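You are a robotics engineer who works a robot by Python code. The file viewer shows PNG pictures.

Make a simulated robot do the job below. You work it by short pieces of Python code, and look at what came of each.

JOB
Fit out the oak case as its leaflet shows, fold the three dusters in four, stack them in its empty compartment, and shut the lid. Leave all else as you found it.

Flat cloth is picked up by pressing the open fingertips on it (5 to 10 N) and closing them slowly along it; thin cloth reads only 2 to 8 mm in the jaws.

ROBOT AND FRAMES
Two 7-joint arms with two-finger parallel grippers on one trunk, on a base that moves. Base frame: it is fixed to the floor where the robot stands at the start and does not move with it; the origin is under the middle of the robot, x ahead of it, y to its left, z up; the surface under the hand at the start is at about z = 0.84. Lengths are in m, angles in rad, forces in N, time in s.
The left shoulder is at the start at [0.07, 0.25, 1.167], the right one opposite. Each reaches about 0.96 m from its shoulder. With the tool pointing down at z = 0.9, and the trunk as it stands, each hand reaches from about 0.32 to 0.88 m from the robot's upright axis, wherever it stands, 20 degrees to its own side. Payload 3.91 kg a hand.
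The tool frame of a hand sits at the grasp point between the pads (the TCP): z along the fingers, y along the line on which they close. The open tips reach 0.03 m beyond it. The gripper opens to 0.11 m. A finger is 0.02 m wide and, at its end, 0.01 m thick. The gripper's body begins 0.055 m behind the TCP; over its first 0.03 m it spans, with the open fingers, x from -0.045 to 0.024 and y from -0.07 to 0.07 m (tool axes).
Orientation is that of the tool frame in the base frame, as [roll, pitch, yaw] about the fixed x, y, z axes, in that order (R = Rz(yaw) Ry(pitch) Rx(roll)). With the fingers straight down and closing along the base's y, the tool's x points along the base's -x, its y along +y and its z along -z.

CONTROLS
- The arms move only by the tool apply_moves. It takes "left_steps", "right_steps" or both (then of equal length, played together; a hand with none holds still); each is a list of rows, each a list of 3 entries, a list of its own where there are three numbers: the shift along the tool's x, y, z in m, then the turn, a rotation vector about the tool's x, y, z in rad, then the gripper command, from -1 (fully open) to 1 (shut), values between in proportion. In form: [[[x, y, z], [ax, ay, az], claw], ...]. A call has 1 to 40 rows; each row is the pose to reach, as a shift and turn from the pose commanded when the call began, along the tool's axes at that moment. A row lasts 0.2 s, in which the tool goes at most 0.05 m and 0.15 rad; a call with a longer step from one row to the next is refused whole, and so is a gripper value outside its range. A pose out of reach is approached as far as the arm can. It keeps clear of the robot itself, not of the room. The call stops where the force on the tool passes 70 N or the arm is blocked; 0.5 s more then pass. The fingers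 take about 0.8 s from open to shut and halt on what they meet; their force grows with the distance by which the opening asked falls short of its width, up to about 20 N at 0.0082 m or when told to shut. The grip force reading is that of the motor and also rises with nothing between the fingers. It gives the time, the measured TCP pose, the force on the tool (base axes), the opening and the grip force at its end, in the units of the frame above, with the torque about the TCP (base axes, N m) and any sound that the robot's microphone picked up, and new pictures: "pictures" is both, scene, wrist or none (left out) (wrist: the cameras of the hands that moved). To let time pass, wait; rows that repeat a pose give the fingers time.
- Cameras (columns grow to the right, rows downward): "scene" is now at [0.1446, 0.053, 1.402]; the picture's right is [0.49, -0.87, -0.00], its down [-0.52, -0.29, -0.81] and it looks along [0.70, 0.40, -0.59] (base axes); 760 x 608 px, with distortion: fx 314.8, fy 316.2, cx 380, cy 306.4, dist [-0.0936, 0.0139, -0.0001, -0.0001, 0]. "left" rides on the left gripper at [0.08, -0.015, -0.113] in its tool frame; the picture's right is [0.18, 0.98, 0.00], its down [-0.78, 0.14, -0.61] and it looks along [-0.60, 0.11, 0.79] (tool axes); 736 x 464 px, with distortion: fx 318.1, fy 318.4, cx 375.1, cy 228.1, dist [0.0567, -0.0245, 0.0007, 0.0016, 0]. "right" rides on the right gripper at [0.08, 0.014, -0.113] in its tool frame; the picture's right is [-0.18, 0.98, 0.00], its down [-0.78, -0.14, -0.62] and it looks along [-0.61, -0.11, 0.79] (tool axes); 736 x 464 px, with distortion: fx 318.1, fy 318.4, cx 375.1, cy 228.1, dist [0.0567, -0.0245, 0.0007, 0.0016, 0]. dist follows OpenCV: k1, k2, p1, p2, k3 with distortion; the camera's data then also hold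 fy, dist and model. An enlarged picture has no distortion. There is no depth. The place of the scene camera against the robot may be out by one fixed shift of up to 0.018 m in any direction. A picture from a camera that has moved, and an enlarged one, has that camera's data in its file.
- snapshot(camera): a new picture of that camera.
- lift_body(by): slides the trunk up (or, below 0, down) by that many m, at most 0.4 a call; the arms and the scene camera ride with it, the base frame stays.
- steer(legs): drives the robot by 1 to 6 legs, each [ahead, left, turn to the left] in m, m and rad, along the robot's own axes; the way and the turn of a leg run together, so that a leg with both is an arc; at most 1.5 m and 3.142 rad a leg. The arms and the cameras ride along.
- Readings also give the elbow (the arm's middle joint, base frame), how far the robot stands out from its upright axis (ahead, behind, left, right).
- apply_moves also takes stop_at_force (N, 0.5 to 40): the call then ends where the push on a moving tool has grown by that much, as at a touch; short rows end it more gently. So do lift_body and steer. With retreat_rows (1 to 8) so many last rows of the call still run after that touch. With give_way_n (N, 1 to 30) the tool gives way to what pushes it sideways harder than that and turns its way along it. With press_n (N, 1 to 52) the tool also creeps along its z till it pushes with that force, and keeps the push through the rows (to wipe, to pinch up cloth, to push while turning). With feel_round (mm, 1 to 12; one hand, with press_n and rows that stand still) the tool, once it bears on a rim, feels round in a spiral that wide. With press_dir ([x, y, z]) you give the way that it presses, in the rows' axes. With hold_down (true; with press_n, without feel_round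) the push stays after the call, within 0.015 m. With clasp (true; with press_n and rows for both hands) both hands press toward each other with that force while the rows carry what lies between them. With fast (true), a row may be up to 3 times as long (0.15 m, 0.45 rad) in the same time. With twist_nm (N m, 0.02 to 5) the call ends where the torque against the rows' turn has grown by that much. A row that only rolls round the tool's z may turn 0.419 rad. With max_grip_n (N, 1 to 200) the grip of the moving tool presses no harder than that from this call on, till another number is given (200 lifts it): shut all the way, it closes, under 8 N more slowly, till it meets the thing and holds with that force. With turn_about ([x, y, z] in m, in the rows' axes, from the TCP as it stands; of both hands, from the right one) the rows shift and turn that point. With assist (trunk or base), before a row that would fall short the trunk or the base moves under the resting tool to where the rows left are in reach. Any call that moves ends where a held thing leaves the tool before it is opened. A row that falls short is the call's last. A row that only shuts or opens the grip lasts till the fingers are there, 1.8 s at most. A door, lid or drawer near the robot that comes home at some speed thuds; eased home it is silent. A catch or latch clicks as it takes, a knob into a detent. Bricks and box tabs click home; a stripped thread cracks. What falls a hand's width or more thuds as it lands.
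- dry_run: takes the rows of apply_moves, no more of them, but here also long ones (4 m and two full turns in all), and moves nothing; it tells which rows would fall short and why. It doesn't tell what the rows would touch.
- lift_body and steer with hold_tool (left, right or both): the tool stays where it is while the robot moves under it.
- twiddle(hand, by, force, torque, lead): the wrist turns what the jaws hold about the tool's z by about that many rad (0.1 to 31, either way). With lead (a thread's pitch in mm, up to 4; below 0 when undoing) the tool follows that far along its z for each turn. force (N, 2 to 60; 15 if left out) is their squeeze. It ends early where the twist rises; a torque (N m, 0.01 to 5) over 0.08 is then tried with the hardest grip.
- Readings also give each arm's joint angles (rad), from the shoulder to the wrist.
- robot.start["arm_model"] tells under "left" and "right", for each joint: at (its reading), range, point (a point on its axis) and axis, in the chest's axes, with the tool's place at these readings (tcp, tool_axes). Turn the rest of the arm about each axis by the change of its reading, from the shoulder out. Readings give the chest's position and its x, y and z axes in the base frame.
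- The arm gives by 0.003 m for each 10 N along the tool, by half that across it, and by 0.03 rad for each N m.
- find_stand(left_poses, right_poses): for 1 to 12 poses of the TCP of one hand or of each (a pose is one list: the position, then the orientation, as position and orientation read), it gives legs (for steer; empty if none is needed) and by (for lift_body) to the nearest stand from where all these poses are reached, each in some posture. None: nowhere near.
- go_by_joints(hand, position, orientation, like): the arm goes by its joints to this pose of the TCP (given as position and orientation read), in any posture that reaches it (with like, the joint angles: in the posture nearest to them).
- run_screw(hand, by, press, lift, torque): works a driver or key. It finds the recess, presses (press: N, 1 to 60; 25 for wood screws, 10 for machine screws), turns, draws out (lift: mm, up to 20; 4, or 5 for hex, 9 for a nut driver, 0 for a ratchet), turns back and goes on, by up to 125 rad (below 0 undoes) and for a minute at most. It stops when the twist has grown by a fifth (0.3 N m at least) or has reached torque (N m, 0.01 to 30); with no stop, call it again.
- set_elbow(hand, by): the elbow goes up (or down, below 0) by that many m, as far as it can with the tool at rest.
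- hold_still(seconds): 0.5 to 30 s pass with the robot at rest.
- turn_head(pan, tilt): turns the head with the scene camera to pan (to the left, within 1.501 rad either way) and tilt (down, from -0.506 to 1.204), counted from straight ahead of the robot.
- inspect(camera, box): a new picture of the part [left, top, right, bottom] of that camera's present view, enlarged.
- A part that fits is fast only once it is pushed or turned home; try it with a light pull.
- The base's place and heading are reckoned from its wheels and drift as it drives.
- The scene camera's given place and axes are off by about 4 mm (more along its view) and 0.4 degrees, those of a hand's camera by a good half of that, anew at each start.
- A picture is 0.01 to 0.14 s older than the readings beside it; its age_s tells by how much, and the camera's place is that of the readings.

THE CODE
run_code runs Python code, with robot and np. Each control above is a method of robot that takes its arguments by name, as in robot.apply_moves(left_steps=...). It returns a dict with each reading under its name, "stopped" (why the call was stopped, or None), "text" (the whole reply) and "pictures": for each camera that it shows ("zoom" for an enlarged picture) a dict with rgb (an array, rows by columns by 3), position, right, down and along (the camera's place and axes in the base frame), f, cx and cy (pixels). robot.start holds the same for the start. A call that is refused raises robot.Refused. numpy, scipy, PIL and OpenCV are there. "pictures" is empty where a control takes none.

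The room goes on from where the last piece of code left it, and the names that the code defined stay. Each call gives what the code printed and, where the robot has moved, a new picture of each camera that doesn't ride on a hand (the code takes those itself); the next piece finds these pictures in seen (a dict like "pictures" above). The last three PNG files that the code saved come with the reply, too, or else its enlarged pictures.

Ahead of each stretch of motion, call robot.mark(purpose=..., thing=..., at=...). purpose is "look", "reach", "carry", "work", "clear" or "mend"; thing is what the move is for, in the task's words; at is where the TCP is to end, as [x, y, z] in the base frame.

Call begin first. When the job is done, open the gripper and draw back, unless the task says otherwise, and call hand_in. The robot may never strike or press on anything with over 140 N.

Request:
begin()

```text
The code runs in /workdir/runs/start0.
time_s: 0.0
left_position: [0.458, 0.4342, 1.212]
left_orientation: [-3.14, 0.001, 3.14]
left_wrist_force: [0.0, 0.0, 0.0]
left_ft_torque: [0.0, 0.0, 0.0]
left_gripper_width: 0.1101
left_finger_force: 0.0
left_joint angles: [-0.136, 2.119, 0.408, 1.883, 2.159, -1.609, 0.476]
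left_elbow: [0.117, 0.587, 1.3781]
right_position: [0.6165, 0.0237, 1.1561]
right_orientation: [-3.141, -0.003, 3.135]
right_wrist_force: [0.0, 0.0, 0.0]
right_ft_torque: [0.0, 0.0, 0.0]
right_gripper_width: 0.1101
right_finger_force: 0.1
right_joint angles: [1.684, 0.154, -1.246, 1.319, -1.543, 1.927, -1.944]
right_elbow: [0.4651, -0.2932, 1.2189]
trunk travel left (down, up): [-0.602, 0.338]
robot x, y, heading: [0.0033, 0.0007, -0.001]
stands out: [0.66, 0.29, 0.68, 0.37]
chest position: [0.0043, 0.0018, 1.1667]
chest axes: [[1.0, 0.0, -0.0036], [0.0, 1.0, -0.0016], [0.0036, 0.0016, 1.0]]
head pan, tilt: [0.515, 0.63]
at 0 s; pictures: scene
```

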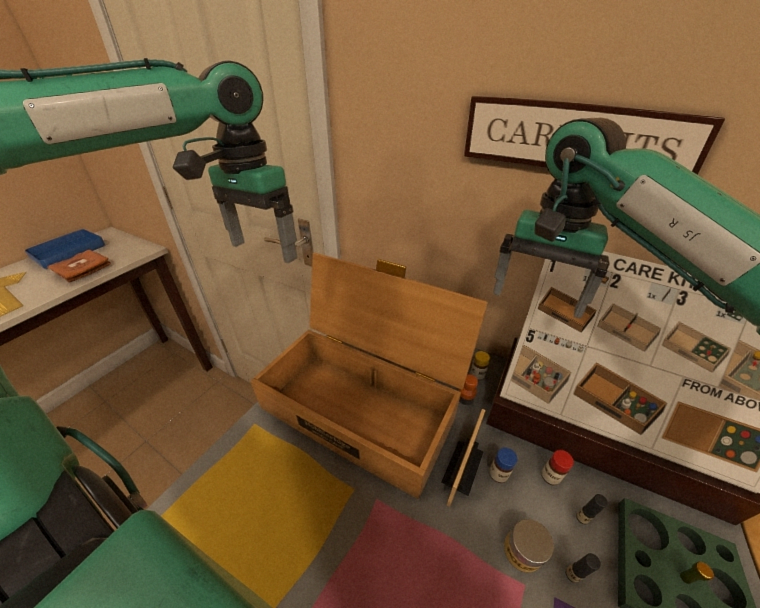

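```python
from PIL import Image
import os
print(os.getcwd())
print({k:v for k,v in robot.start.items() if k not in ('pictures','text')})
def save(p,name):
    Image.fromarray(p['rgb']).save(name)
for c in ['left','right']:
    r=robot.snapshot(camera=c)
    print(r['text'])
    p=r['pictures'][c]
    print({k:v for k,v in p.items() if k!='rgb'})
    save(p,c+'0.png')
r=robot.inspect(camera='scene',box=[490,240,760,500])
p=r['pictures']['zoom'];print({k:v for k,v in p.items() if k!='rgb'}, p['rgb'].shape)
save(p,'z0.png')
```

```text
/workdir/runs/start0
{'stopped': None, 'time_s': 0.0, 'left_position': [0.458, 0.4342, 1.212], 'left_orientation': [-3.14, 0.001, 3.14], 'left_wrist_force': [0.0, 0.0, 0.0], 'left_ft_torque': [0.0, 0.0, 0.0], 'left_gripper_width': 0.1101, 'left_finger_force': 0.0, 'left_joint angles': [-0.136, 2.119, 0.408, 1.883, 2.159, -1.609, 0.476], 'left_elbow': [0.117, 0.587, 1.3781], 'right_position': [0.6165, 0.0237, 1.1561], 'right_orientation': [-3.141, -0.003, 3.135], 'right_wrist_force': [0.0, 0.0, 0.0], 'right_ft_torque': [0.0, 0.0, 0.0], 'right_gripper_width': 0.1101, 'right_finger_force': 0.1, 'right_joint angles': [1.684, 0.154, -1.246, 1.319, -1.543, 1.927, -1.944], 'right_elbow': [0.4651, -0.2932, 1.2189], 'trunk travel left (down, up)': [-0.602, 0.338], 'robot x, y, heading': [0.0033, 0.0007, -0.001], 'stands out': [0.66, 0.29, 0.68, 0.37], 'chest position': [0.0043, 0.0018, 1.1667], 'chest axes': [[1.0, 0.0, -0.0036], [0.0, 1.0, -0.0016], [0.0036, 0.0016, 1.0]], 'head pan, tilt': [0.515, 0.63], 'arm_model': {'left': {'at': [-0.13648, 2.119, 0.40893, 1.88321, 2.15862, -1.60954, 0.47682], 'range': [[-1.15192, 2.96706], [-0.40143, 2.56563], [-2.56563, 2.56563], [0.03491, 2.51327], [-2.86234, 2.86234], [-2.00713, 2.00713], [-3.00197, 3.00197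]], 'point': [[0.0658, 0.1725, 0.0009], [0.0658, 0.2481, 0.001], [0.0741, 0.3504, 0.0631], [0.1125, 0.585, 0.2125], [0.2247, 0.5455, 0.229], [0.4479, 0.4299, 0.2403], [0.4483, 0.43, 0.1853]], 'axis': [[0.0, -1.0, -0.0016], [0.9912, 0.0002, -0.1325], [-0.069, -0.8526, -0.518], [0.2904, 0.4796, -0.8281], [-0.887, 0.4595, -0.0449], [-0.4598, -0.888, -0.0058], [-0.0082, -0.0023, 1.0]], 'slides': [False, False, False, False, False, False, False], 'tcp': [0.4494, 0.4303, 0.0503], 'tool_axes': [[-1.0, 0.001, -0.0082], [0.001, 1.0, 0.0023], [0.0082, 0.0023, -1.0]]}, 'right': {'at': [1.68459, 0.15411, -1.24634, 1.31982, -1.5427, 1.92684, -1.94482], 'range': [[-1.15192, 2.96706], [-0.40143, 2.56563], [-2.56563, 2.56563], [0.03491, 2.51327], [-2.86234, 2.86234], [-2.00713, 2.00713], [-3.00197, 3.00197]], 'point': [[0.0658, -0.1763, 0.0003], [0.0658, -0.2519, 0.0002], [0.1836, -0.2703, 0.014], [0.4605, -0.2946, 0.053], [0.5201, -0.1994, 0.0955], [0.6075, 0.0191, 0.1844], [0.6077, 0.0193, 0.1294]], 'axis': [[0.0, -1.0, -0.0016], [0.1171, 0.0016, -0.9931], [0.9814, -0.1536, 0.1155], [-0.1596, -0.3166, 0.935], [0.3474, 0.8686, 0.3534], [-0.9282, 0.3722, -0.0024], [0.0041, 0.004, -1.0]], 'slides': [False, False, False, False, False, False, False], 'tcp': [0.6083, 0.0199, -0.0056], 'tool_axes': [[-1.0, 0.0074, -0.0041], [0.0074, 1.0, 0.004], [0.0041, 0.004, -1.0]]}}}
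taken
{'position': array([0.3786, 0.4198, 1.3247]), 'right': array([-0.176 ,  0.9844, -0.0013]), 'down': array([0.7751, 0.1395, 0.6162]), 'along': array([ 0.6068,  0.1074, -0.7876]), 'f': 318.1, 'cx': 375.1, 'cy': 228.1, 'fy': 318.4, 'dist': array([ 0.0567, -0.0245,  0.0007,  0.0016,  0.    ]), 'model': 'radial', 'age_s': 0.129}
taken
{'position': array([0.5367, 0.0379, 1.2707]), 'right': array([ 1.867e-01,  9.825e-01, -1.000e-04]), 'down': array([ 0.7762, -0.1474,  0.613 ]), 'along': array([ 0.6022, -0.1145, -0.79  ]), 'f': 318.1, 'cx': 375.1, 'cy': 228.1, 'fy': 318.4, 'dist': array([ 0.0567, -0.0245,  0.0007,  0.0016,  0.    ]), 'model': 'radial', 'age_s': 0.114}
{'position': array([0.1446, 0.053 , 1.402 ]), 'right': array([ 4.930e-01, -8.701e-01, -3.000e-04]), 'down': array([-0.5151, -0.2915, -0.806 ]), 'along': array([ 0.7012,  0.3975, -0.5919]), 'f': 631.6, 'cx': -153.5, 'cy': 152.5, 'age_s': 0.117} (607, 760, 3)
at 0 s; pictures: left0.png, right0.png, z0.png
```

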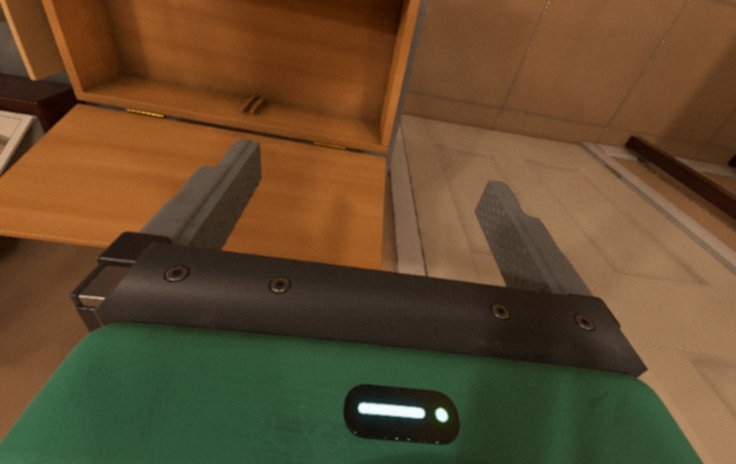

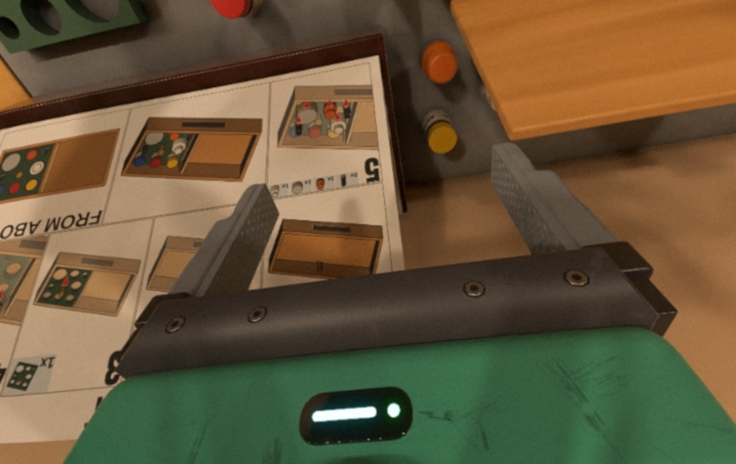

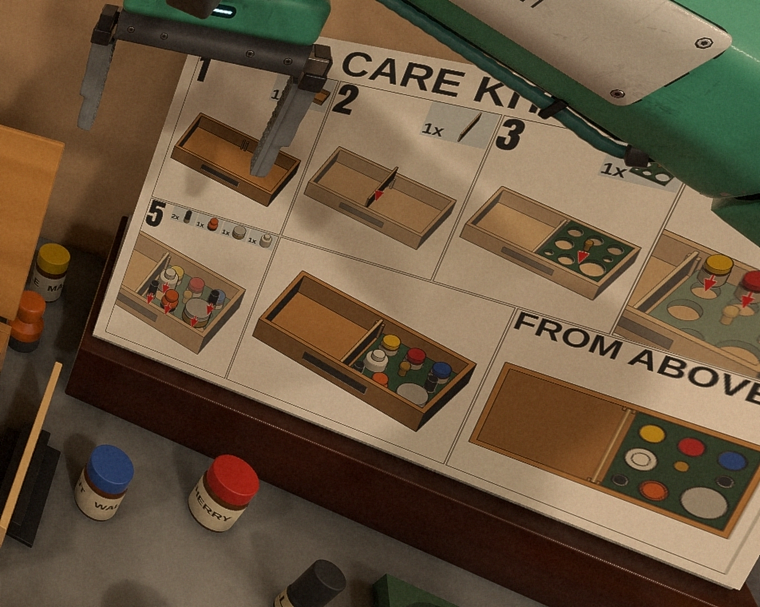

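```python
S0=robot.start['pictures']['scene']
robot.mark(purpose='look',thing='bench and leaflet',at=[0.6165,0.0237,1.1561])
r=robot.turn_head(pan=-0.2,tilt=0.75)
print(r['text'])
S1=r['pictures']['scene']
print({k:v for k,v in S1.items() if k!='rgb'})
```

```text
time_s: 1.5
left_position: [0.4576, 0.4344, 1.2118]
left_orientation: [-3.14, 0.0, 3.14]
left_wrist_force: [0.1, -0.2, 0.2]
left_ft_torque: [0.03, 0.01, 0.0]
left_gripper_width: 0.1101
left_finger_force: 0.0
left_joint angles: [-0.136, 2.117, 0.408, 1.883, 2.159, -1.611, 0.476]
left_elbow: [0.117, 0.5881, 1.3771]
right_position: [0.6167, 0.0239, 1.1563]
right_orientation: [-3.141, -0.003, 3.135]
right_wrist_force: [-0.1, -0.1, 0.1]
right_ft_torque: [0.02, -0.01, 0.0]
right_gripper_width: 0.1101
right_finger_force: 0.1
right_joint angles: [1.686, 0.152, -1.246, 1.318, -1.543, 1.929, -1.946]
right_elbow: [0.4649, -0.2921, 1.2189]
trunk travel left (down, up): [-0.602, 0.338]
robot x, y, heading: [0.0033, 0.0007, -0.001]
stands out: [0.66, 0.29, 0.68, 0.37]
chest position: [0.0043, 0.0018, 1.1667]
chest axes: [[1.0, 0.0, -0.0036], [0.0, 1.0, -0.0016], [0.0036, 0.0016, 1.0]]
head pan, tilt: [-0.199, 0.75]
{'position': array([ 0.15 , -0.017,  1.39 ]), 'right': array([-0.1983, -0.9801,  0.0023]), 'down': array([-0.6711,  0.1341, -0.7292]), 'along': array([ 0.7144, -0.1462, -0.6843]), 'f': 314.8, 'cx': 380.0, 'cy': 306.4, 'fy': 316.2, 'dist': array([-0.0936,  0.0139, -0.0001, -0.0001,  0.    ]), 'model': 'radial', 'age_s': 0.127}
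at 1 s; pictures: scene
```

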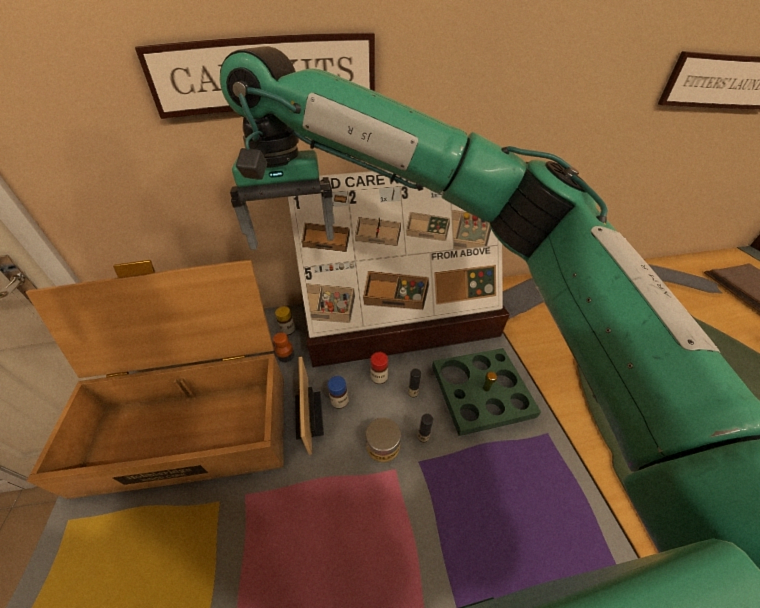

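```python
def zoom(box,name,cam='scene'):
    r=robot.inspect(camera=cam,box=box)
    p=r['pictures']['zoom']; save(p,name); return p
Z1=zoom([285,165,405,260],'z1.png')
Z2=zoom([395,165,515,260],'z2.png')
Z3=zoom([295,250,415,345],'z3.png')
```

```text
at 1 s; pictures: z1.png, z2.png, z3.png
```

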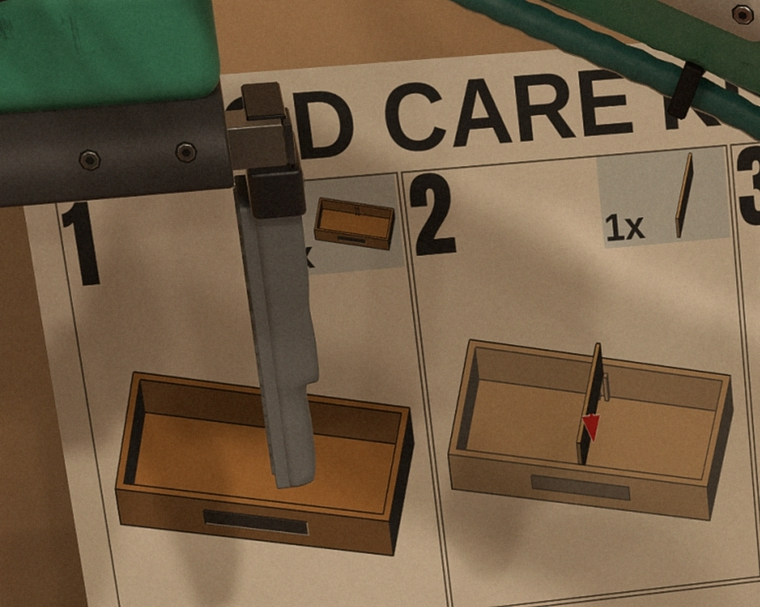

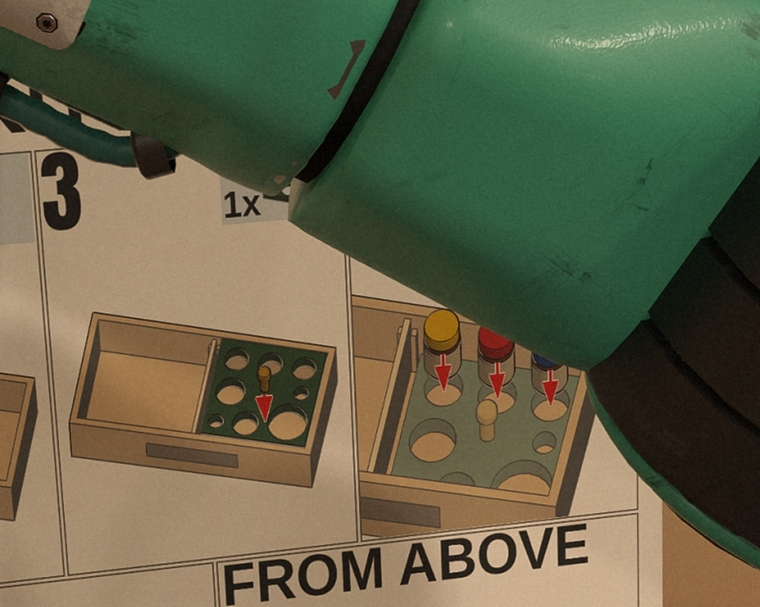

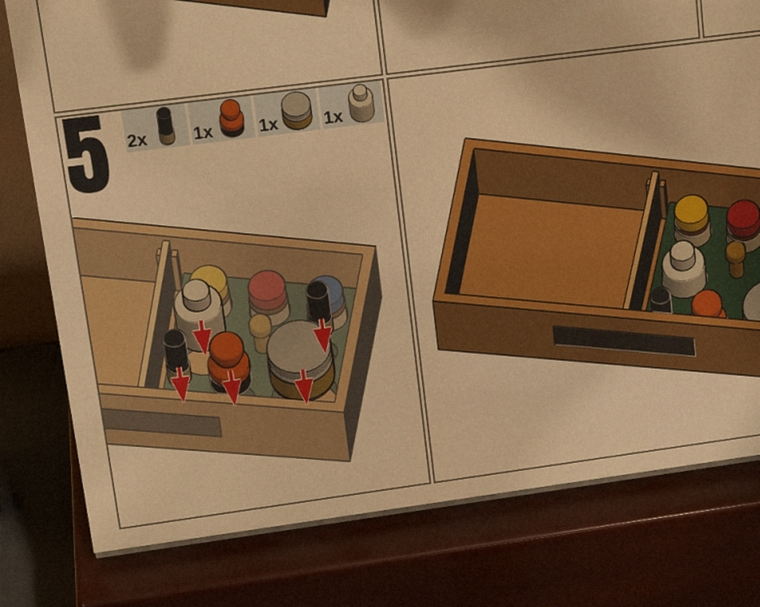

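```python
Z4=zoom([400,245,510,333],'z4.png')
Z5=zoom([255,295,455,470],'z5.png')
Z6=zoom([410,330,560,450],'z6.png')
```

```text
at 1 s; pictures: z4.png, z5.png, z6.png
```

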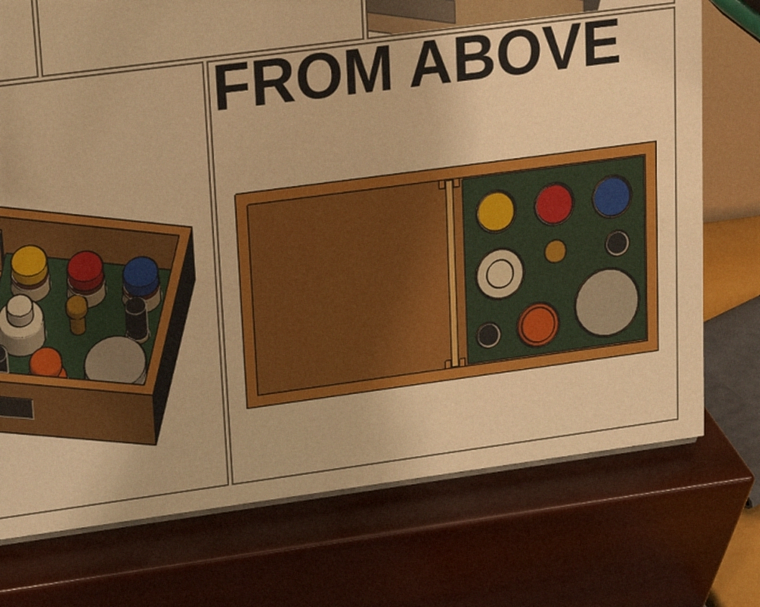

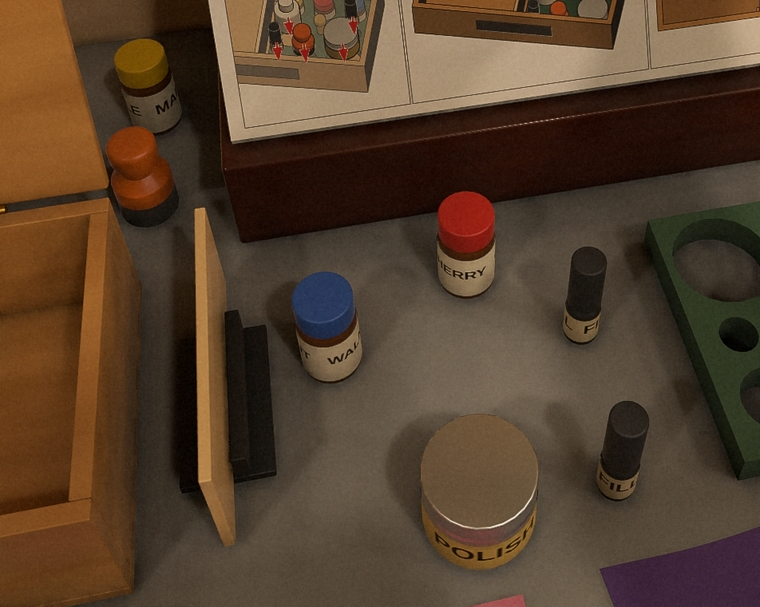

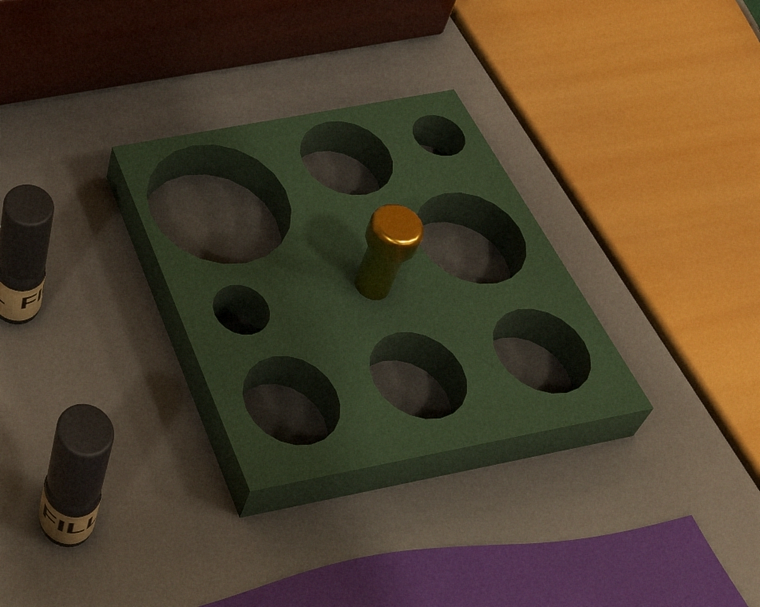

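```python
Z7=zoom([400,10,560,180],'z7.png','right')
Z8=zoom([20,240,300,510],'z8.png')
Z9=zoom([200,60,330,150],'z9.png','left')
```

```text
at 1 s; pictures: z7.png, z8.png, z9.png
```

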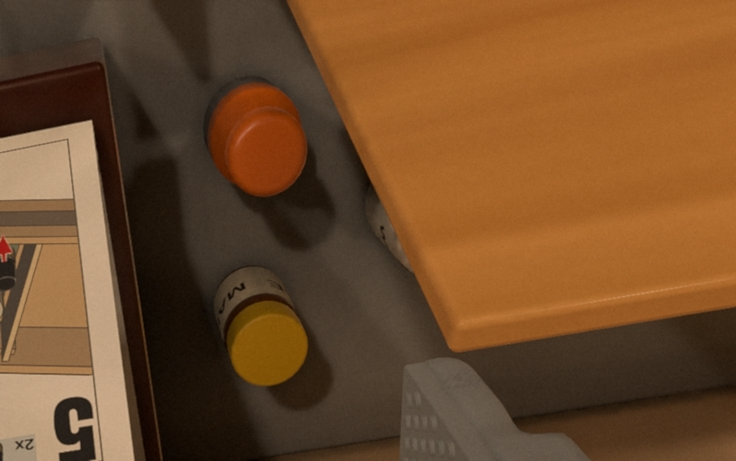

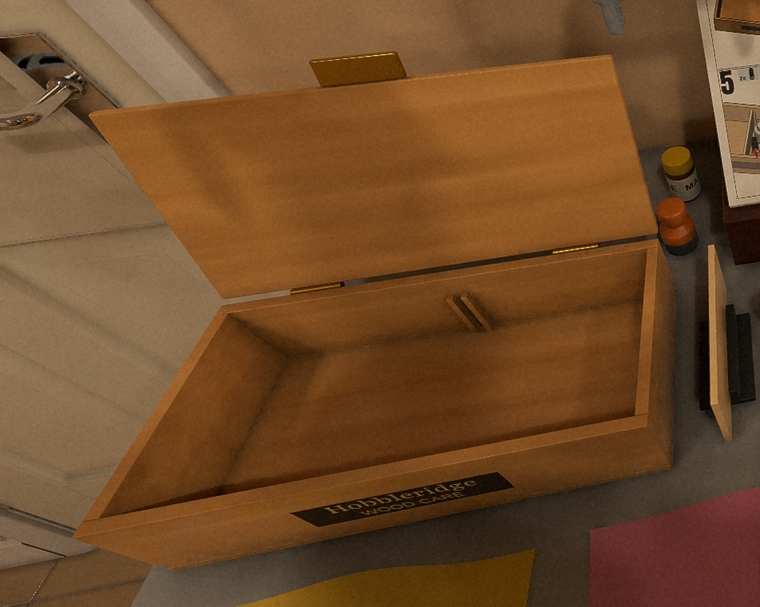

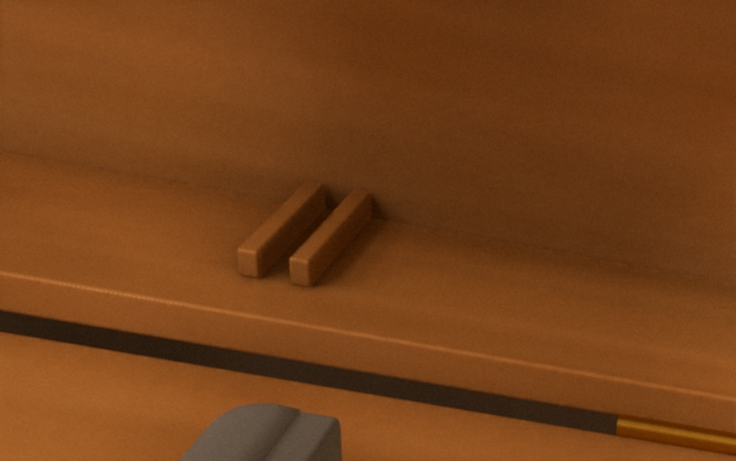

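```python
import cv2
from scipy.spatial.transform import Rotation as Rot
np.set_printoptions(precision=4,suppress=True,linewidth=160)
L0=robot.snapshot(camera='left')['pictures']['left']
R0=robot.snapshot(camera='right')['pictures']['right']
def Kd(p):
    K=np.array([[p['f'],0,p['cx']],[0,p.get('fy',p['f']),p['cy']],[0,0,1.]])
    d=np.array(p.get('dist',np.zeros(5)),float)
    return K,d
def Rc(p):
    M=np.array([p['right'],p['down'],p['along']],float).T
    U,_,Vt=np.linalg.svd(M); return U@Vt
def ray(p,uv):
    K,d=Kd(p)
    n=cv2.undistortPointsIter(np.array([[uv]],float),K,d,None,None,(3,100,1e-10))[0,0]
    v=Rc(p)@np.array([n[0],n[1],1.]); return np.array(p['position'],float),v/np.linalg.norm(v)
def onz(p,uv,z):
    o,v=ray(p,uv); return o+v*(z-o[2])/v[2]
def proj(p,X):
    K,d=Kd(p); X=np.atleast_2d(np.array(X,float))
    Xc=(X-np.array(p['position']))@Rc(p)
    uv,_=cv2.projectPoints(Xc.reshape(-1,1,3),np.zeros(3),np.zeros(3),K,d)
    return uv.reshape(-1,2)
def tri(*obs):
    A=np.zeros((3,3));b=np.zeros(3);rs=[]
    for p,uv in obs:
        o,v=ray(p,uv);M=np.eye(3)-np.outer(v,v);A+=M;b+=M@o;rs.append((o,M))
    X=np.linalg.solve(A,b)
    return X,[round(float(np.linalg.norm(M@(X-o)))*1000,1) for o,M in rs]
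print('yellow top',tri((Z5,(141,59)),(Z7,(268,347))))
print('orange top',tri((Z5,(131,146)),(Z7,(265,151))))
print('lid corner R',tri((Z8,(611,56)),(Z7,(452,350))))
print('rail L top',tri((Z8,(449,297)),(Z9,(301,263))))
print('rail R top',tri((Z8,(464,295)),(Z9,(248,255))))
print('case back-left top outer',tri((Z8,(222,307)),(L0,(388,152))))
print('case back-right top outer',tri((Z8,(658,239)),(L0,(76,97))))
print('lid left top',tri((Z8,(90,113)),(S0,(313,255))))
for n,uv in dict(FLt=(74,537),FRt=(646,426),BRt=(658,239),BLt=(222,307)).items():
    print(n,onz(Z8,uv,0.93))
for n,uv in dict(FLb=(174,570),FRb=(671,468)).items():
    print(n,onz(Z8,uv,0.84))
```

```text
yellow top (array([0.7113, 0.0968, 0.8757]), [4.5, 4.5])
orange top (array([0.626 , 0.1   , 0.8804]), [4.6, 4.6])
lid corner R (array([0.6308, 0.1099, 1.0789]), [4.1, 4.1])
rail L top (array([0.5349, 0.2909, 0.9102]), [4.6, 4.6])
rail R top (array([0.535 , 0.2782, 0.9101]), [4.9, 4.9])
case back-left top outer (array([0.5502, 0.4698, 0.9258]), [4.7, 4.7])
case back-right top outer (array([0.546, 0.102, 0.934]), [4.8, 4.8])
lid left top (array([0.6009, 0.4753, 1.096 ]), [2.3, 2.3])
FLt [0.3668 0.4653 0.93  ]
FRt [0.3666 0.1045 0.93  ]
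BRt [0.5434 0.1038 0.93  ]
BLt [0.5414 0.4656 0.93  ]
FLb [0.3691 0.4704 0.84  ]
FRb [0.3691 0.1056 0.84  ]
at 1 s; pictures: none, as the robot has not moved
```

```python
robot.mark(purpose='look',thing='dusters',at=[0.6165,0.0237,1.1561])
r=robot.turn_head(pan=0.15,tilt=1.1)
S2=r['pictures']['scene']
print({k:v for k,v in S2.items() if k!='rgb'})
```

```text
{'position': array([0.1259, 0.0128, 1.3602]), 'right': array([ 0.1486, -0.9889,  0.0011]), 'down': array([-0.8831, -0.1332, -0.4499]), 'along': array([ 0.445 ,  0.0659, -0.8931]), 'f': 314.8, 'cx': 380.0, 'cy': 306.4, 'fy': 316.2, 'dist': array([-0.0936,  0.0139, -0.0001, -0.0001,  0.    ]), 'model': 'radial', 'age_s': 0.121}
at 3 s; pictures: scene
```

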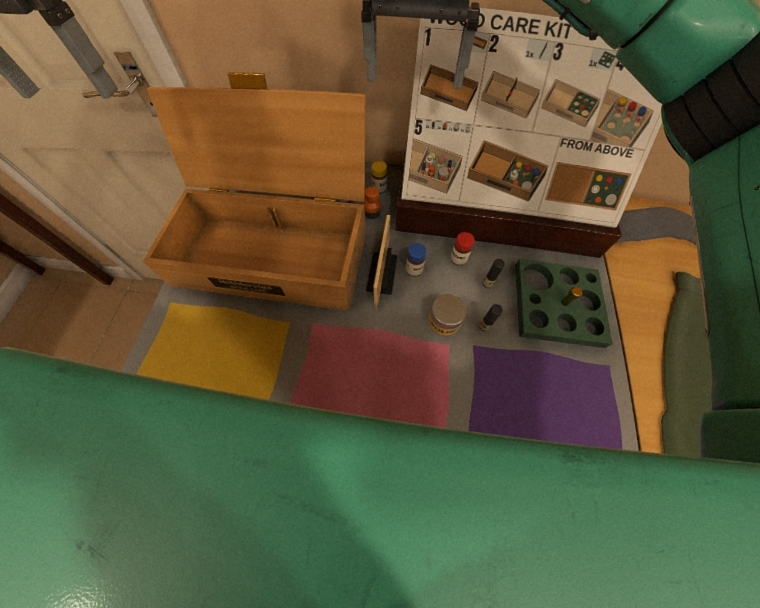

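```python
for n,uv in dict(yL=(170,303),yR=(290,323),pL=(312,324),pR=(450,345),vL=(474,346),vR=(610,366),yNL=(138,374),yNR=(271,399),pNL=(292,403),pNR=(446,427),vNL=(469,430),vNR=(622,447)).items():
    print(n,onz(S2,uv,0.84))
print('S0 yellow',[onz(S0,uv,0.84) for uv in [(255,425),(353,490),(163,515),(273,606)]])
ZA=zoom([345,140,525,340],'za.png')
ZB=zoom([130,60,380,320],'zb.png')
ZC=zoom([490,230,640,360],'zc.png')
```

```text
yL [0.3316 0.4552 0.84  ]
yR [0.3275 0.2078 0.84  ]
pL [0.3317 0.1674 0.84  ]
pR [ 0.3288 -0.0814  0.84  ]
vL [ 0.333  -0.1237  0.84  ]
vR [ 0.3292 -0.3711  0.84  ]
yNL [0.1899 0.4536 0.84  ]
yNR [0.1911 0.2027 0.84  ]
pNL [0.1906 0.1666 0.84  ]
pNR [ 0.1911 -0.0832  0.84  ]
vNL [ 0.1914 -0.1197  0.84  ]
vNR [ 0.1935 -0.372   0.84  ]
S0 yellow [array([0.3319, 0.4516, 0.84  ]), array([0.3266, 0.2095, 0.84  ]), array([0.1245, 0.4568, 0.84  ]), array([0.1356, 0.217 , 0.84  ])]
at 3 s; pictures: za.png, zb.png, zc.png
```

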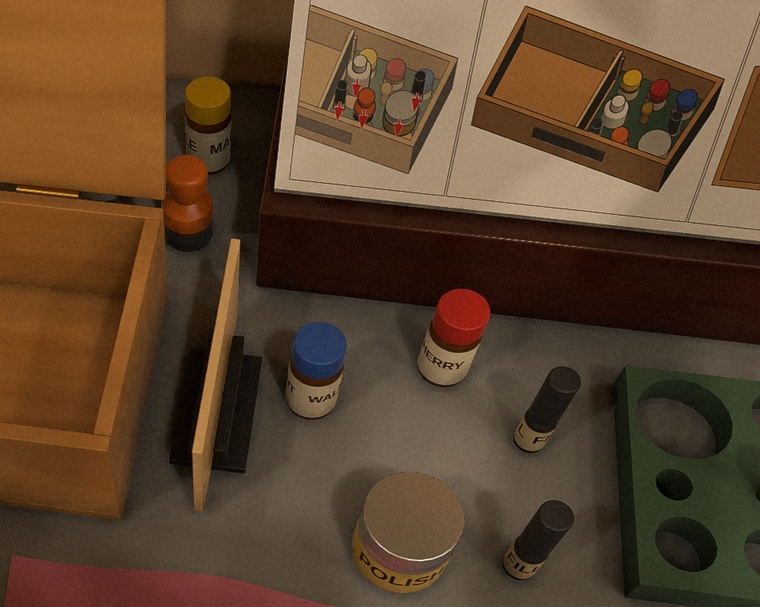

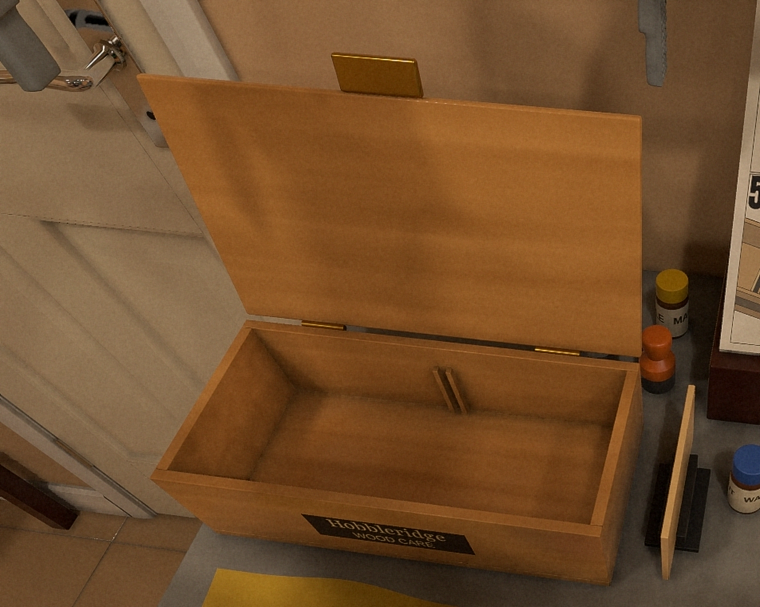

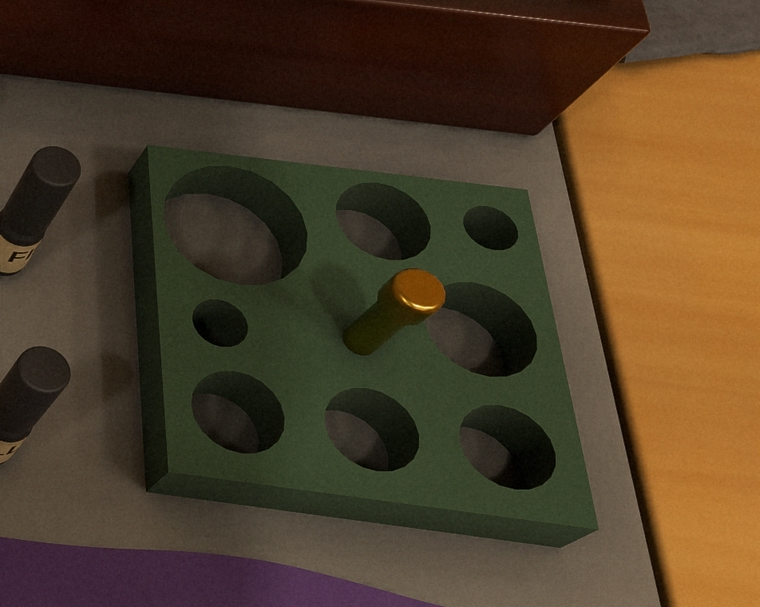

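```python
def pose(r,h):
    return np.array(r[h+'_position'],float),Rot.from_euler('xyz',r[h+'_orientation']).as_matrix()
last=r
def draw(p,pts,name,col=(0,255,255),lines=None):
    im=np.ascontiguousarray(p['rgb']).copy()
    for q in proj(p,pts):
        if np.all(np.abs(q)<5000): cv2.circle(im,(int(round(q[0]*16)),int(round(q[1]*16))),32,col,1,cv2.LINE_AA,4)
    Image.fromarray(im).save(name)
def tips(r,h,w=0.11):
    P,R=pose(r,h)
    return np.array([P+R@np.array([x,s*(w/2+t),0.03]) for s in(-1,1) for x in(-.01,.01) for t in (0,0.01)])
F1=zoom([190,165,310,260],'f1.png','right'); draw(F1,tips(last,'right'),'f1.png')
F2=zoom([470,125,590,220],'f2.png','right'); draw(F2,tips(last,'right'),'f2.png')
F3=zoom([355,0,485,104],'f3.png'); draw(F3,tips(last,'right'),'f3.png')
```

```text
at 3 s; pictures: f1.png, f2.png, f3.png
```

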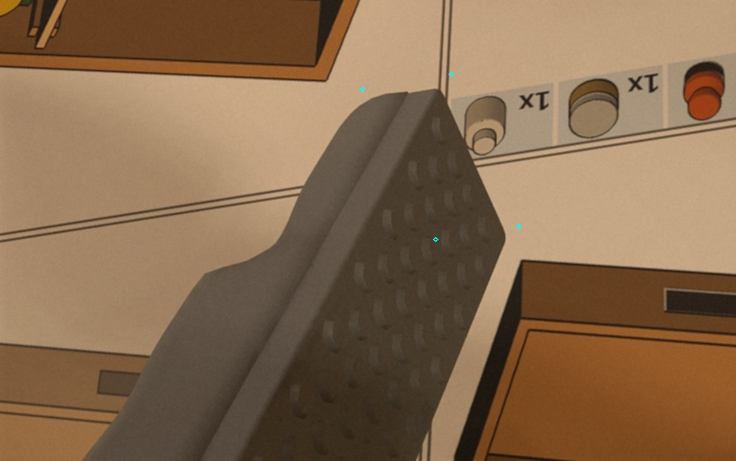

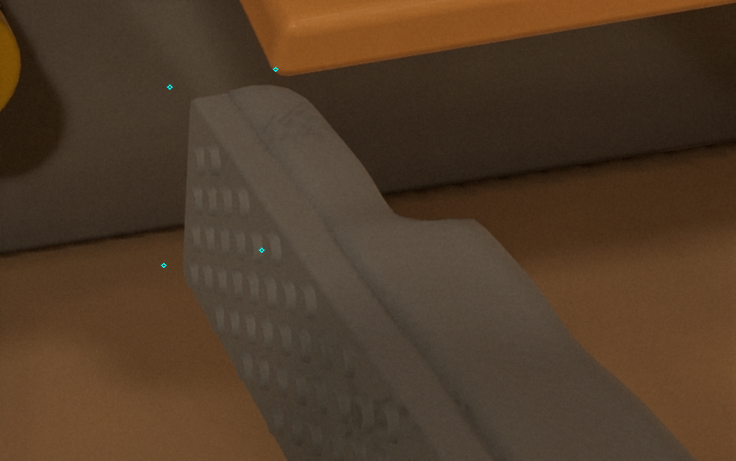

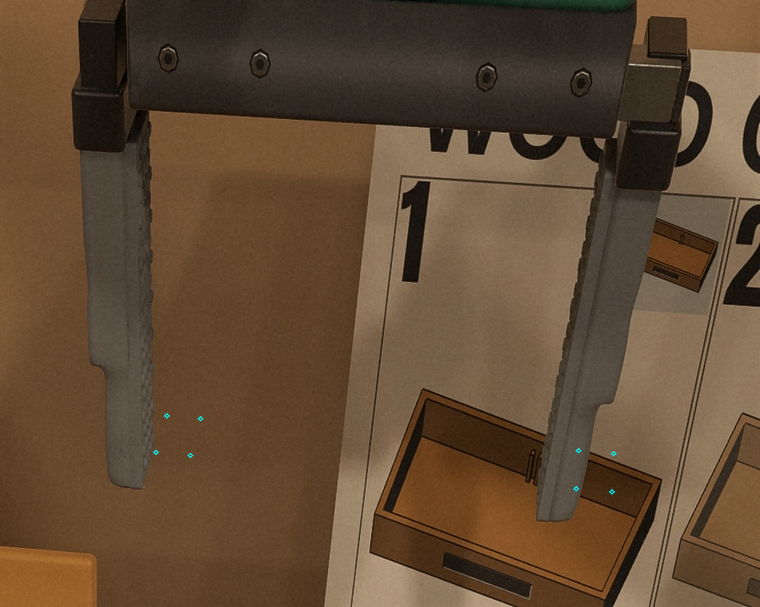

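```python
from scipy.optimize import least_squares
def corr(p,prm):
    q=dict(p); R=Rc(p)@Rot.from_rotvec(prm[3:6]).as_matrix()
    q['position']=np.array(p['position'])+prm[:3]
    q['right'],q['down'],q['along']=R.T
    return q
PR,RR=pose(last,'right')
known=[(F3,(143,487),PR+RR@np.array([.01,.0565,.029])),(F3,(537,519),PR+RR@np.array([.01,-.0565,.029]))]
# tracks: list of (view,isScene,uv)
T={
'yel':[(Z5,1,(141,59)),(ZA,1,(208,93)),(Z7,0,(268,347))],
'ora':[(Z5,1,(131,146)),(ZA,1,(186,170)),(Z7,0,(265,151))],
'lidR':[(Z8,1,(611,56)),(ZB,1,(641,117)),(Z7,0,(452,350))],
'railL':[(Z8,1,(449,297)),(ZB,1,(436,370)),(Z9,0,(301,268))],
'railR':[(Z8,1,(464,295)),(ZB,1,(449,371)),(Z9,0,(248,260))],
'BL':[(Z8,1,(222,307)),(ZB,1,(246,321)),(L0,0,(388,152)),(S0,1,(309,331))],
'BR':[(Z8,1,(658,239)),(ZB,1,(640,363)),(L0,0,(76,97))],
'lidL':[(Z8,1,(90,113)),(ZB,1,(138,74)),(S0,1,(313,255))],
'FL':[(Z8,1,(74,537)),(ZB,1,(151,477)),(S0,1,(252,379))],
'FR':[(Z8,1,(646,426)),(ZB,1,(602,537))],
'FRb':[(Z8,1,(671,468)),(ZB,1,(611,583)),(Z5,1,(133,596)),(ZA,1,(120,517))],
'stand':[(Z5,1,(222,167)),(ZA,1,(259,216)),(Z7,0,(105,62))],
'sheet':[(Z5,1,(232,138)),(ZA,1,(274,189)),(Z7,0,(92,121))],
}
names=list(T)
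X0=np.array([tri(*[(p,uv) for p,s,uv in T[n]])[0] for n in names])
def res(x):
    prm=x[:6];X=x[6:].reshape(-1,3);o=[]
    for n,Xi in zip(names,X):
        for p,s,uv in T[n]:
            q=corr(p,prm) if s else p
            oo,v=ray(q,uv); d=Xi-oo; o+=list(np.cross(d,v)/0.001)
    for p,uv,Xk in known:
        oo,v=ray(corr(p,prm),uv); o+=list(np.cross(Xk-oo,v)/0.001)
    o+=list(prm[:3]/0.012)+list(prm[3:]/0.005)
    return np.array(o)
sol=least_squares(res,np.r_[np.zeros(6),X0.ravel()])
SP=sol.x[:6];print(SP,np.sqrt(np.mean(sol.fun**2)))
for n,X in zip(names,sol.x[6:].reshape(-1,3)): print(n,X)
C=lambda p:corr(p,SP)
for n,a,b in [('blue',(323,293),(320,344)),('red',(466,211),(462,311)),('stickA',(589,261),(565,381)),('stickB',(629,418),(556,517)),('tin',(479,470),(414,516)),('divFar',(200,208),(235,240)),('divNear',(204,484),(198,452)),('divNearB',(230,545),(198,508))]:
    print(n,tri((C(Z5),a),(C(ZA),b)))
for n,a,b in [('insFL',(112,148),(148,146)),('insFR',(454,90),(527,190)),('insNR',(653,408),(598,529)),('insNL',(247,488),(168,472)),('insNLb',(241,516),(146,491)),('knob',(397,224),(418,290))]:
    print(n,tri((C(Z6),a),(C(ZC),b)))
```

```text
[ 0.0011 -0.0074  0.0079  0.002   0.0039  0.0052] 0.6917584670860023
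yel [0.7019 0.0888 0.8977]
ora [0.6224 0.0929 0.8977]
lidR [0.6211 0.0996 1.0979]
railL [0.5412 0.2882 0.908 ]
railR [0.5413 0.2754 0.9082]
BL [0.5546 0.4677 0.9281]
BR [0.5523 0.0961 0.9316]
lidL [0.6014 0.4615 1.1085]
FL [0.3889 0.4907 0.9072]
FR [0.3685 0.0949 0.9387]
FRb [0.3635 0.0927 0.8676]
stand [0.5808 0.0366 0.9077]
sheet [0.597  0.0289 0.9157]
blue (array([ 0.5011, -0.0139,  0.8797]), [0.8, 0.8])
red (array([ 0.5425, -0.1058,  0.8787]), [0.6, 0.6])
stickA (array([ 0.468 , -0.1592,  0.915 ]), [0.7, 0.7])
stickB (array([ 0.3807, -0.1545,  0.9064]), [0.8, 0.8])
tin (array([ 0.3747, -0.0774,  0.8968]), [0.6, 0.6])
divFar (array([0.551 , 0.0492, 0.9122]), [0.1, 0.1])
divNear (array([0.3766, 0.0473, 0.9349]), [0.2, 0.2])
divNearB (array([0.3829, 0.0486, 0.8533]), [0.4, 0.4])
insFL (array([ 0.5165, -0.2143,  0.8738]), [0.3, 0.3])
insFR (array([ 0.5149, -0.3734,  0.8756]), [0.0, 0.0])
insNR (array([ 0.3607, -0.373 ,  0.8739]), [0.3, 0.3])
insNL (array([ 0.3654, -0.2157,  0.8661]), [1.0, 1.0])
insNLb (array([ 0.3661, -0.2173,  0.8423]), [0.1, 0.1])
knob (array([ 0.4342, -0.2965,  0.9104]), [0.3, 0.3])
at 3 s; pictures: none, as the robot has not moved
```

```python
from scipy.spatial.transform import Slerp
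from scipy.interpolate import PchipInterpolator
RD=np.diag([-1.,1,-1])
def Rz(a): return Rot.from_euler('z',a).as_matrix()
def Rx(a): return Rot.from_euler('x',a).as_matrix()
def Ry(a): return Rot.from_euler('y',a).as_matrix()
def Rdown(yaw=0): return Rz(yaw)@RD
def gw(w): return float(np.clip(1-2*w/0.11,-1,1))
GR={'left':-1.,'right':-1.}
def plan(h,wps,v=0.04,w=0.13,n=None,start=None,ease=True):
    """wps: list of (pos,R or None,grip or None). smooth path through them -> absolute poses"""
    P0,R0_=pose(last,h) if start is None else start
    Ps=[P0];Rs=[R0_];Gs=[GR[h]]
    for p,R,g in wps:
        Ps.append(np.array(p,float) if p is not None else Ps[-1]);Rs.append(R if R is not None else Rs[-1]);Gs.append(g if g is not None else Gs[-1])
    d=[max(np.linalg.norm(Ps[i+1]-Ps[i])/v,Rot.from_matrix(Rs[i].T@Rs[i+1]).magnitude()/w,0.3) for i in range(len(Ps)-1)]
    t=np.r_[0,np.cumsum(d)]
    f=PchipInterpolator(t,np.array(Ps)) if len(Ps)>2 else (lambda s:np.array(Ps[0])+np.outer(s/t[-1],Ps[1]-Ps[0]))
    sl=Slerp(t,Rot.from_matrix(np.array(Rs)))
    N=n or max(1,int(np.ceil(t[-1]))+(1 if ease and t[-1]>2 else 0))
    while True:
        wt=np.ones(N)
        if ease and N>=4: wt[0]=0.55;wt[-1]=0.45
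        s=np.minimum(np.cumsum(wt)/wt.sum()*t[-1],t[-1])
        PP=f(s);RR_=sl(s).as_matrix();GG=np.interp(s,t,Gs)
        dp=np.linalg.norm(np.diff(np.vstack([P0,PP]),axis=0),axis=1).max()
        RA=np.concatenate([R0_[None],RR_])
        dr=max(Rot.from_matrix(RA[i].T@RA[i+1]).magnitude() for i in range(N))
        if (dp<=0.0485 and dr<=0.145) or n: break
        N+=1
    return [(PP[i],RR_[i],float(GG[i])) for i in range(N)]
def torows(h,ps,start=None):
    P0,R0_=pose(last,h) if start is None else start
    return [[(R0_.T@(p-P0)).tolist(),Rot.from_matrix(R0_.T@R).as_rotvec().tolist(),float(g)] for p,R,g in ps]
def show(r,hs=('right',)):
    for h in hs:
        P,R=pose(r,h)
        print(h,'t',r['time_s'],'P',P,'rotv(deg,vs down)',np.degrees(Rot.from_matrix(R@RD.T).as_rotvec()).round(2),'F',r[h+'_wrist_force'],'T',r[h+'_ft_torque'],'w',r[h+'_gripper_width'],'gf',r[h+'_finger_force'])
        print('   q',r[h+'_joint angles'],'elbow',r[h+'_elbow'])
    if r.get('stopped'): print('STOPPED',r['stopped'])
    std=('time_s','left_','right_','trunk travel','robot x','stands out','chest','head pan')
    ex=[l for l in r['text'].split('\n') if not l.startswith(std)]
    if ex: print('   ',ex)
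def upd(r):
    global last
    last={**last,**r}; return r
def run(h,ps,**kw):
    r=robot.apply_moves(**{h+'_steps':torows(h,ps)},**kw); upd(r); GR[h]=ps[-1][2]; show(last,(h,)); return r
def move(h,wps,v=0.04,w=0.13,hold=0,**kw):
    ps=plan(h,wps,v,w); ps+= [ps[-1]]*hold
    return run(h,ps,**kw)
def dry(h,wps,v=0.04,w=0.13):
    r=robot.dry_run(**{h+'_steps':torows(h,plan(h,wps,v,w))}); print(r['text']); return r
def snap(c,name=None):
    p=robot.snapshot(camera=c)['pictures'][c]
    if name: save(p,name)
    return p
robot.mark(purpose='reach',thing='divider',at=[0.43,0.047,1.06])
r=move('right',[((0.43,0.047,1.06),Rdown(0),gw(0.045))])
R1=snap('right','r1.png')
```

```text
right t 5.2 P [0.4283 0.0458 1.0614] rotv(deg,vs down) [ 0.03 -0.11 -0.21] F [0.2, 0.0, -0.1] T [0.0, 0.04, 0.0] w 0.045 gf 0.2
   q [1.67, 0.23, -1.435, 1.943, -1.428, 1.681, -1.41] elbow [0.4619, -0.3219, 1.2089]
    ["right joints allow a turn about the tool's z of: [5.411, -1.571]"]
at 5 s; pictures: scene, r1.png
```

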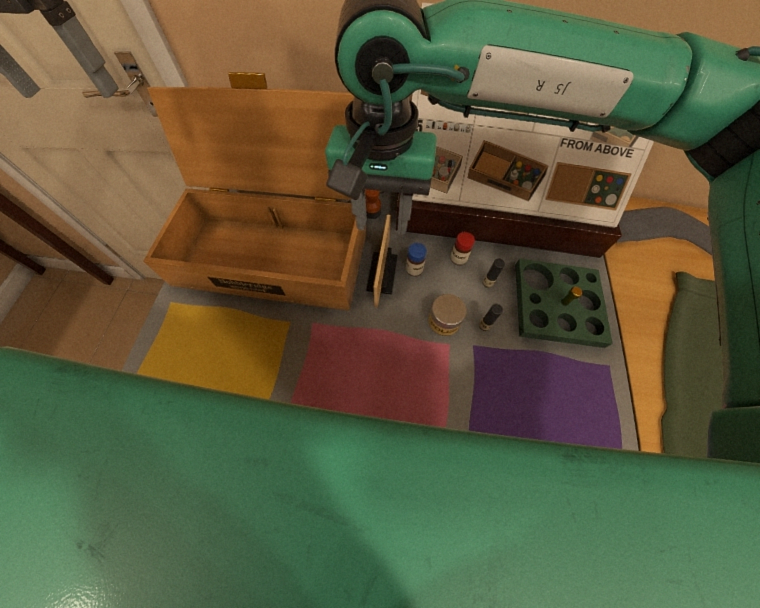

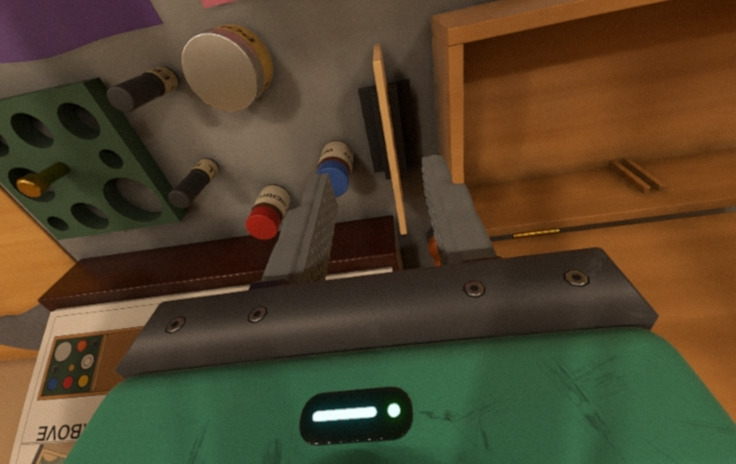

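```python
A1=zoom([330,0,500,107],'a1.png','right')
A2=zoom([300,130,490,250],'a2.png','right')
A3=zoom([580,130,720,230],'a3.png','right')
```

```text
at 5 s; pictures: a1.png, a2.png, a3.png
```

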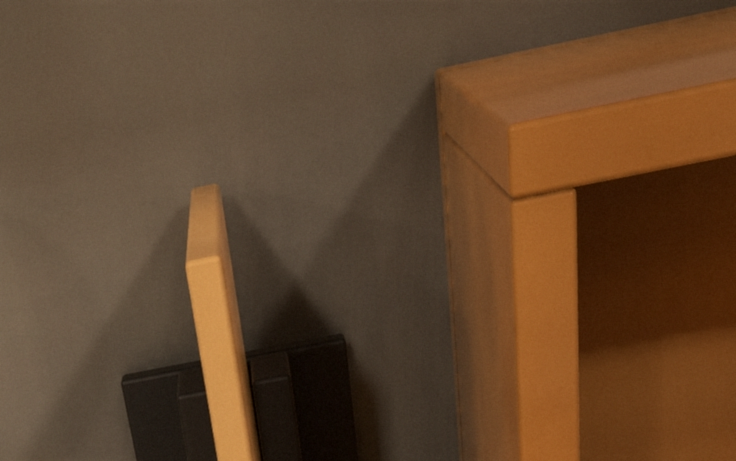

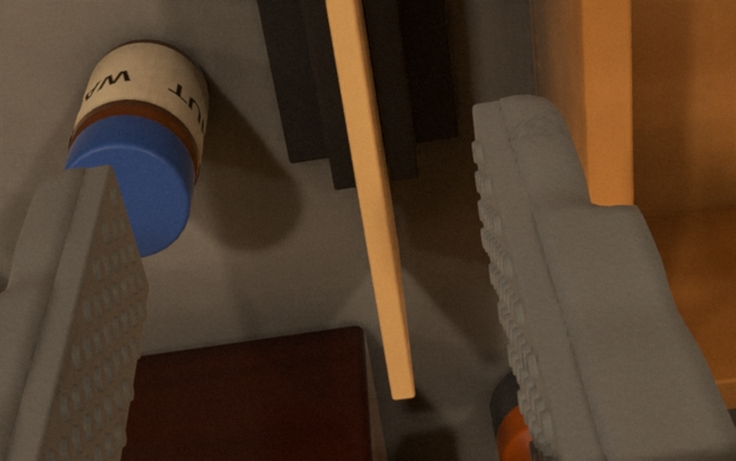

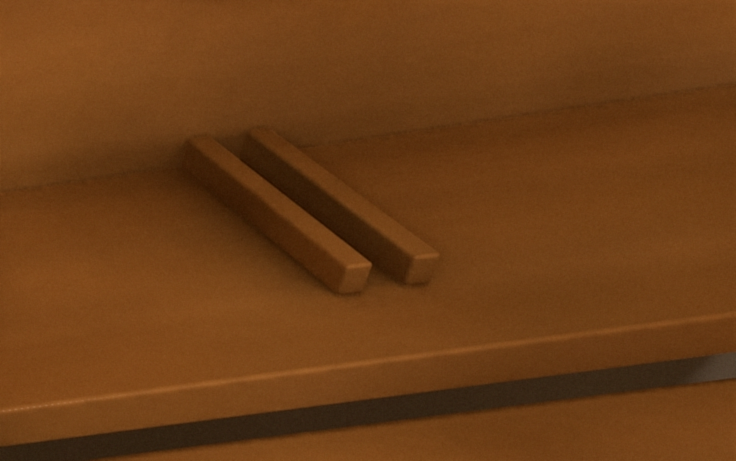

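```python
A4=zoom([0,70,200,250],'a4.png','right')
A5=zoom([95,10,365,250],'a5.png','right')
A6=zoom([560,60,680,160],'a6.png')
```

```text
at 5 s; pictures: a4.png, a5.png, a6.png
```

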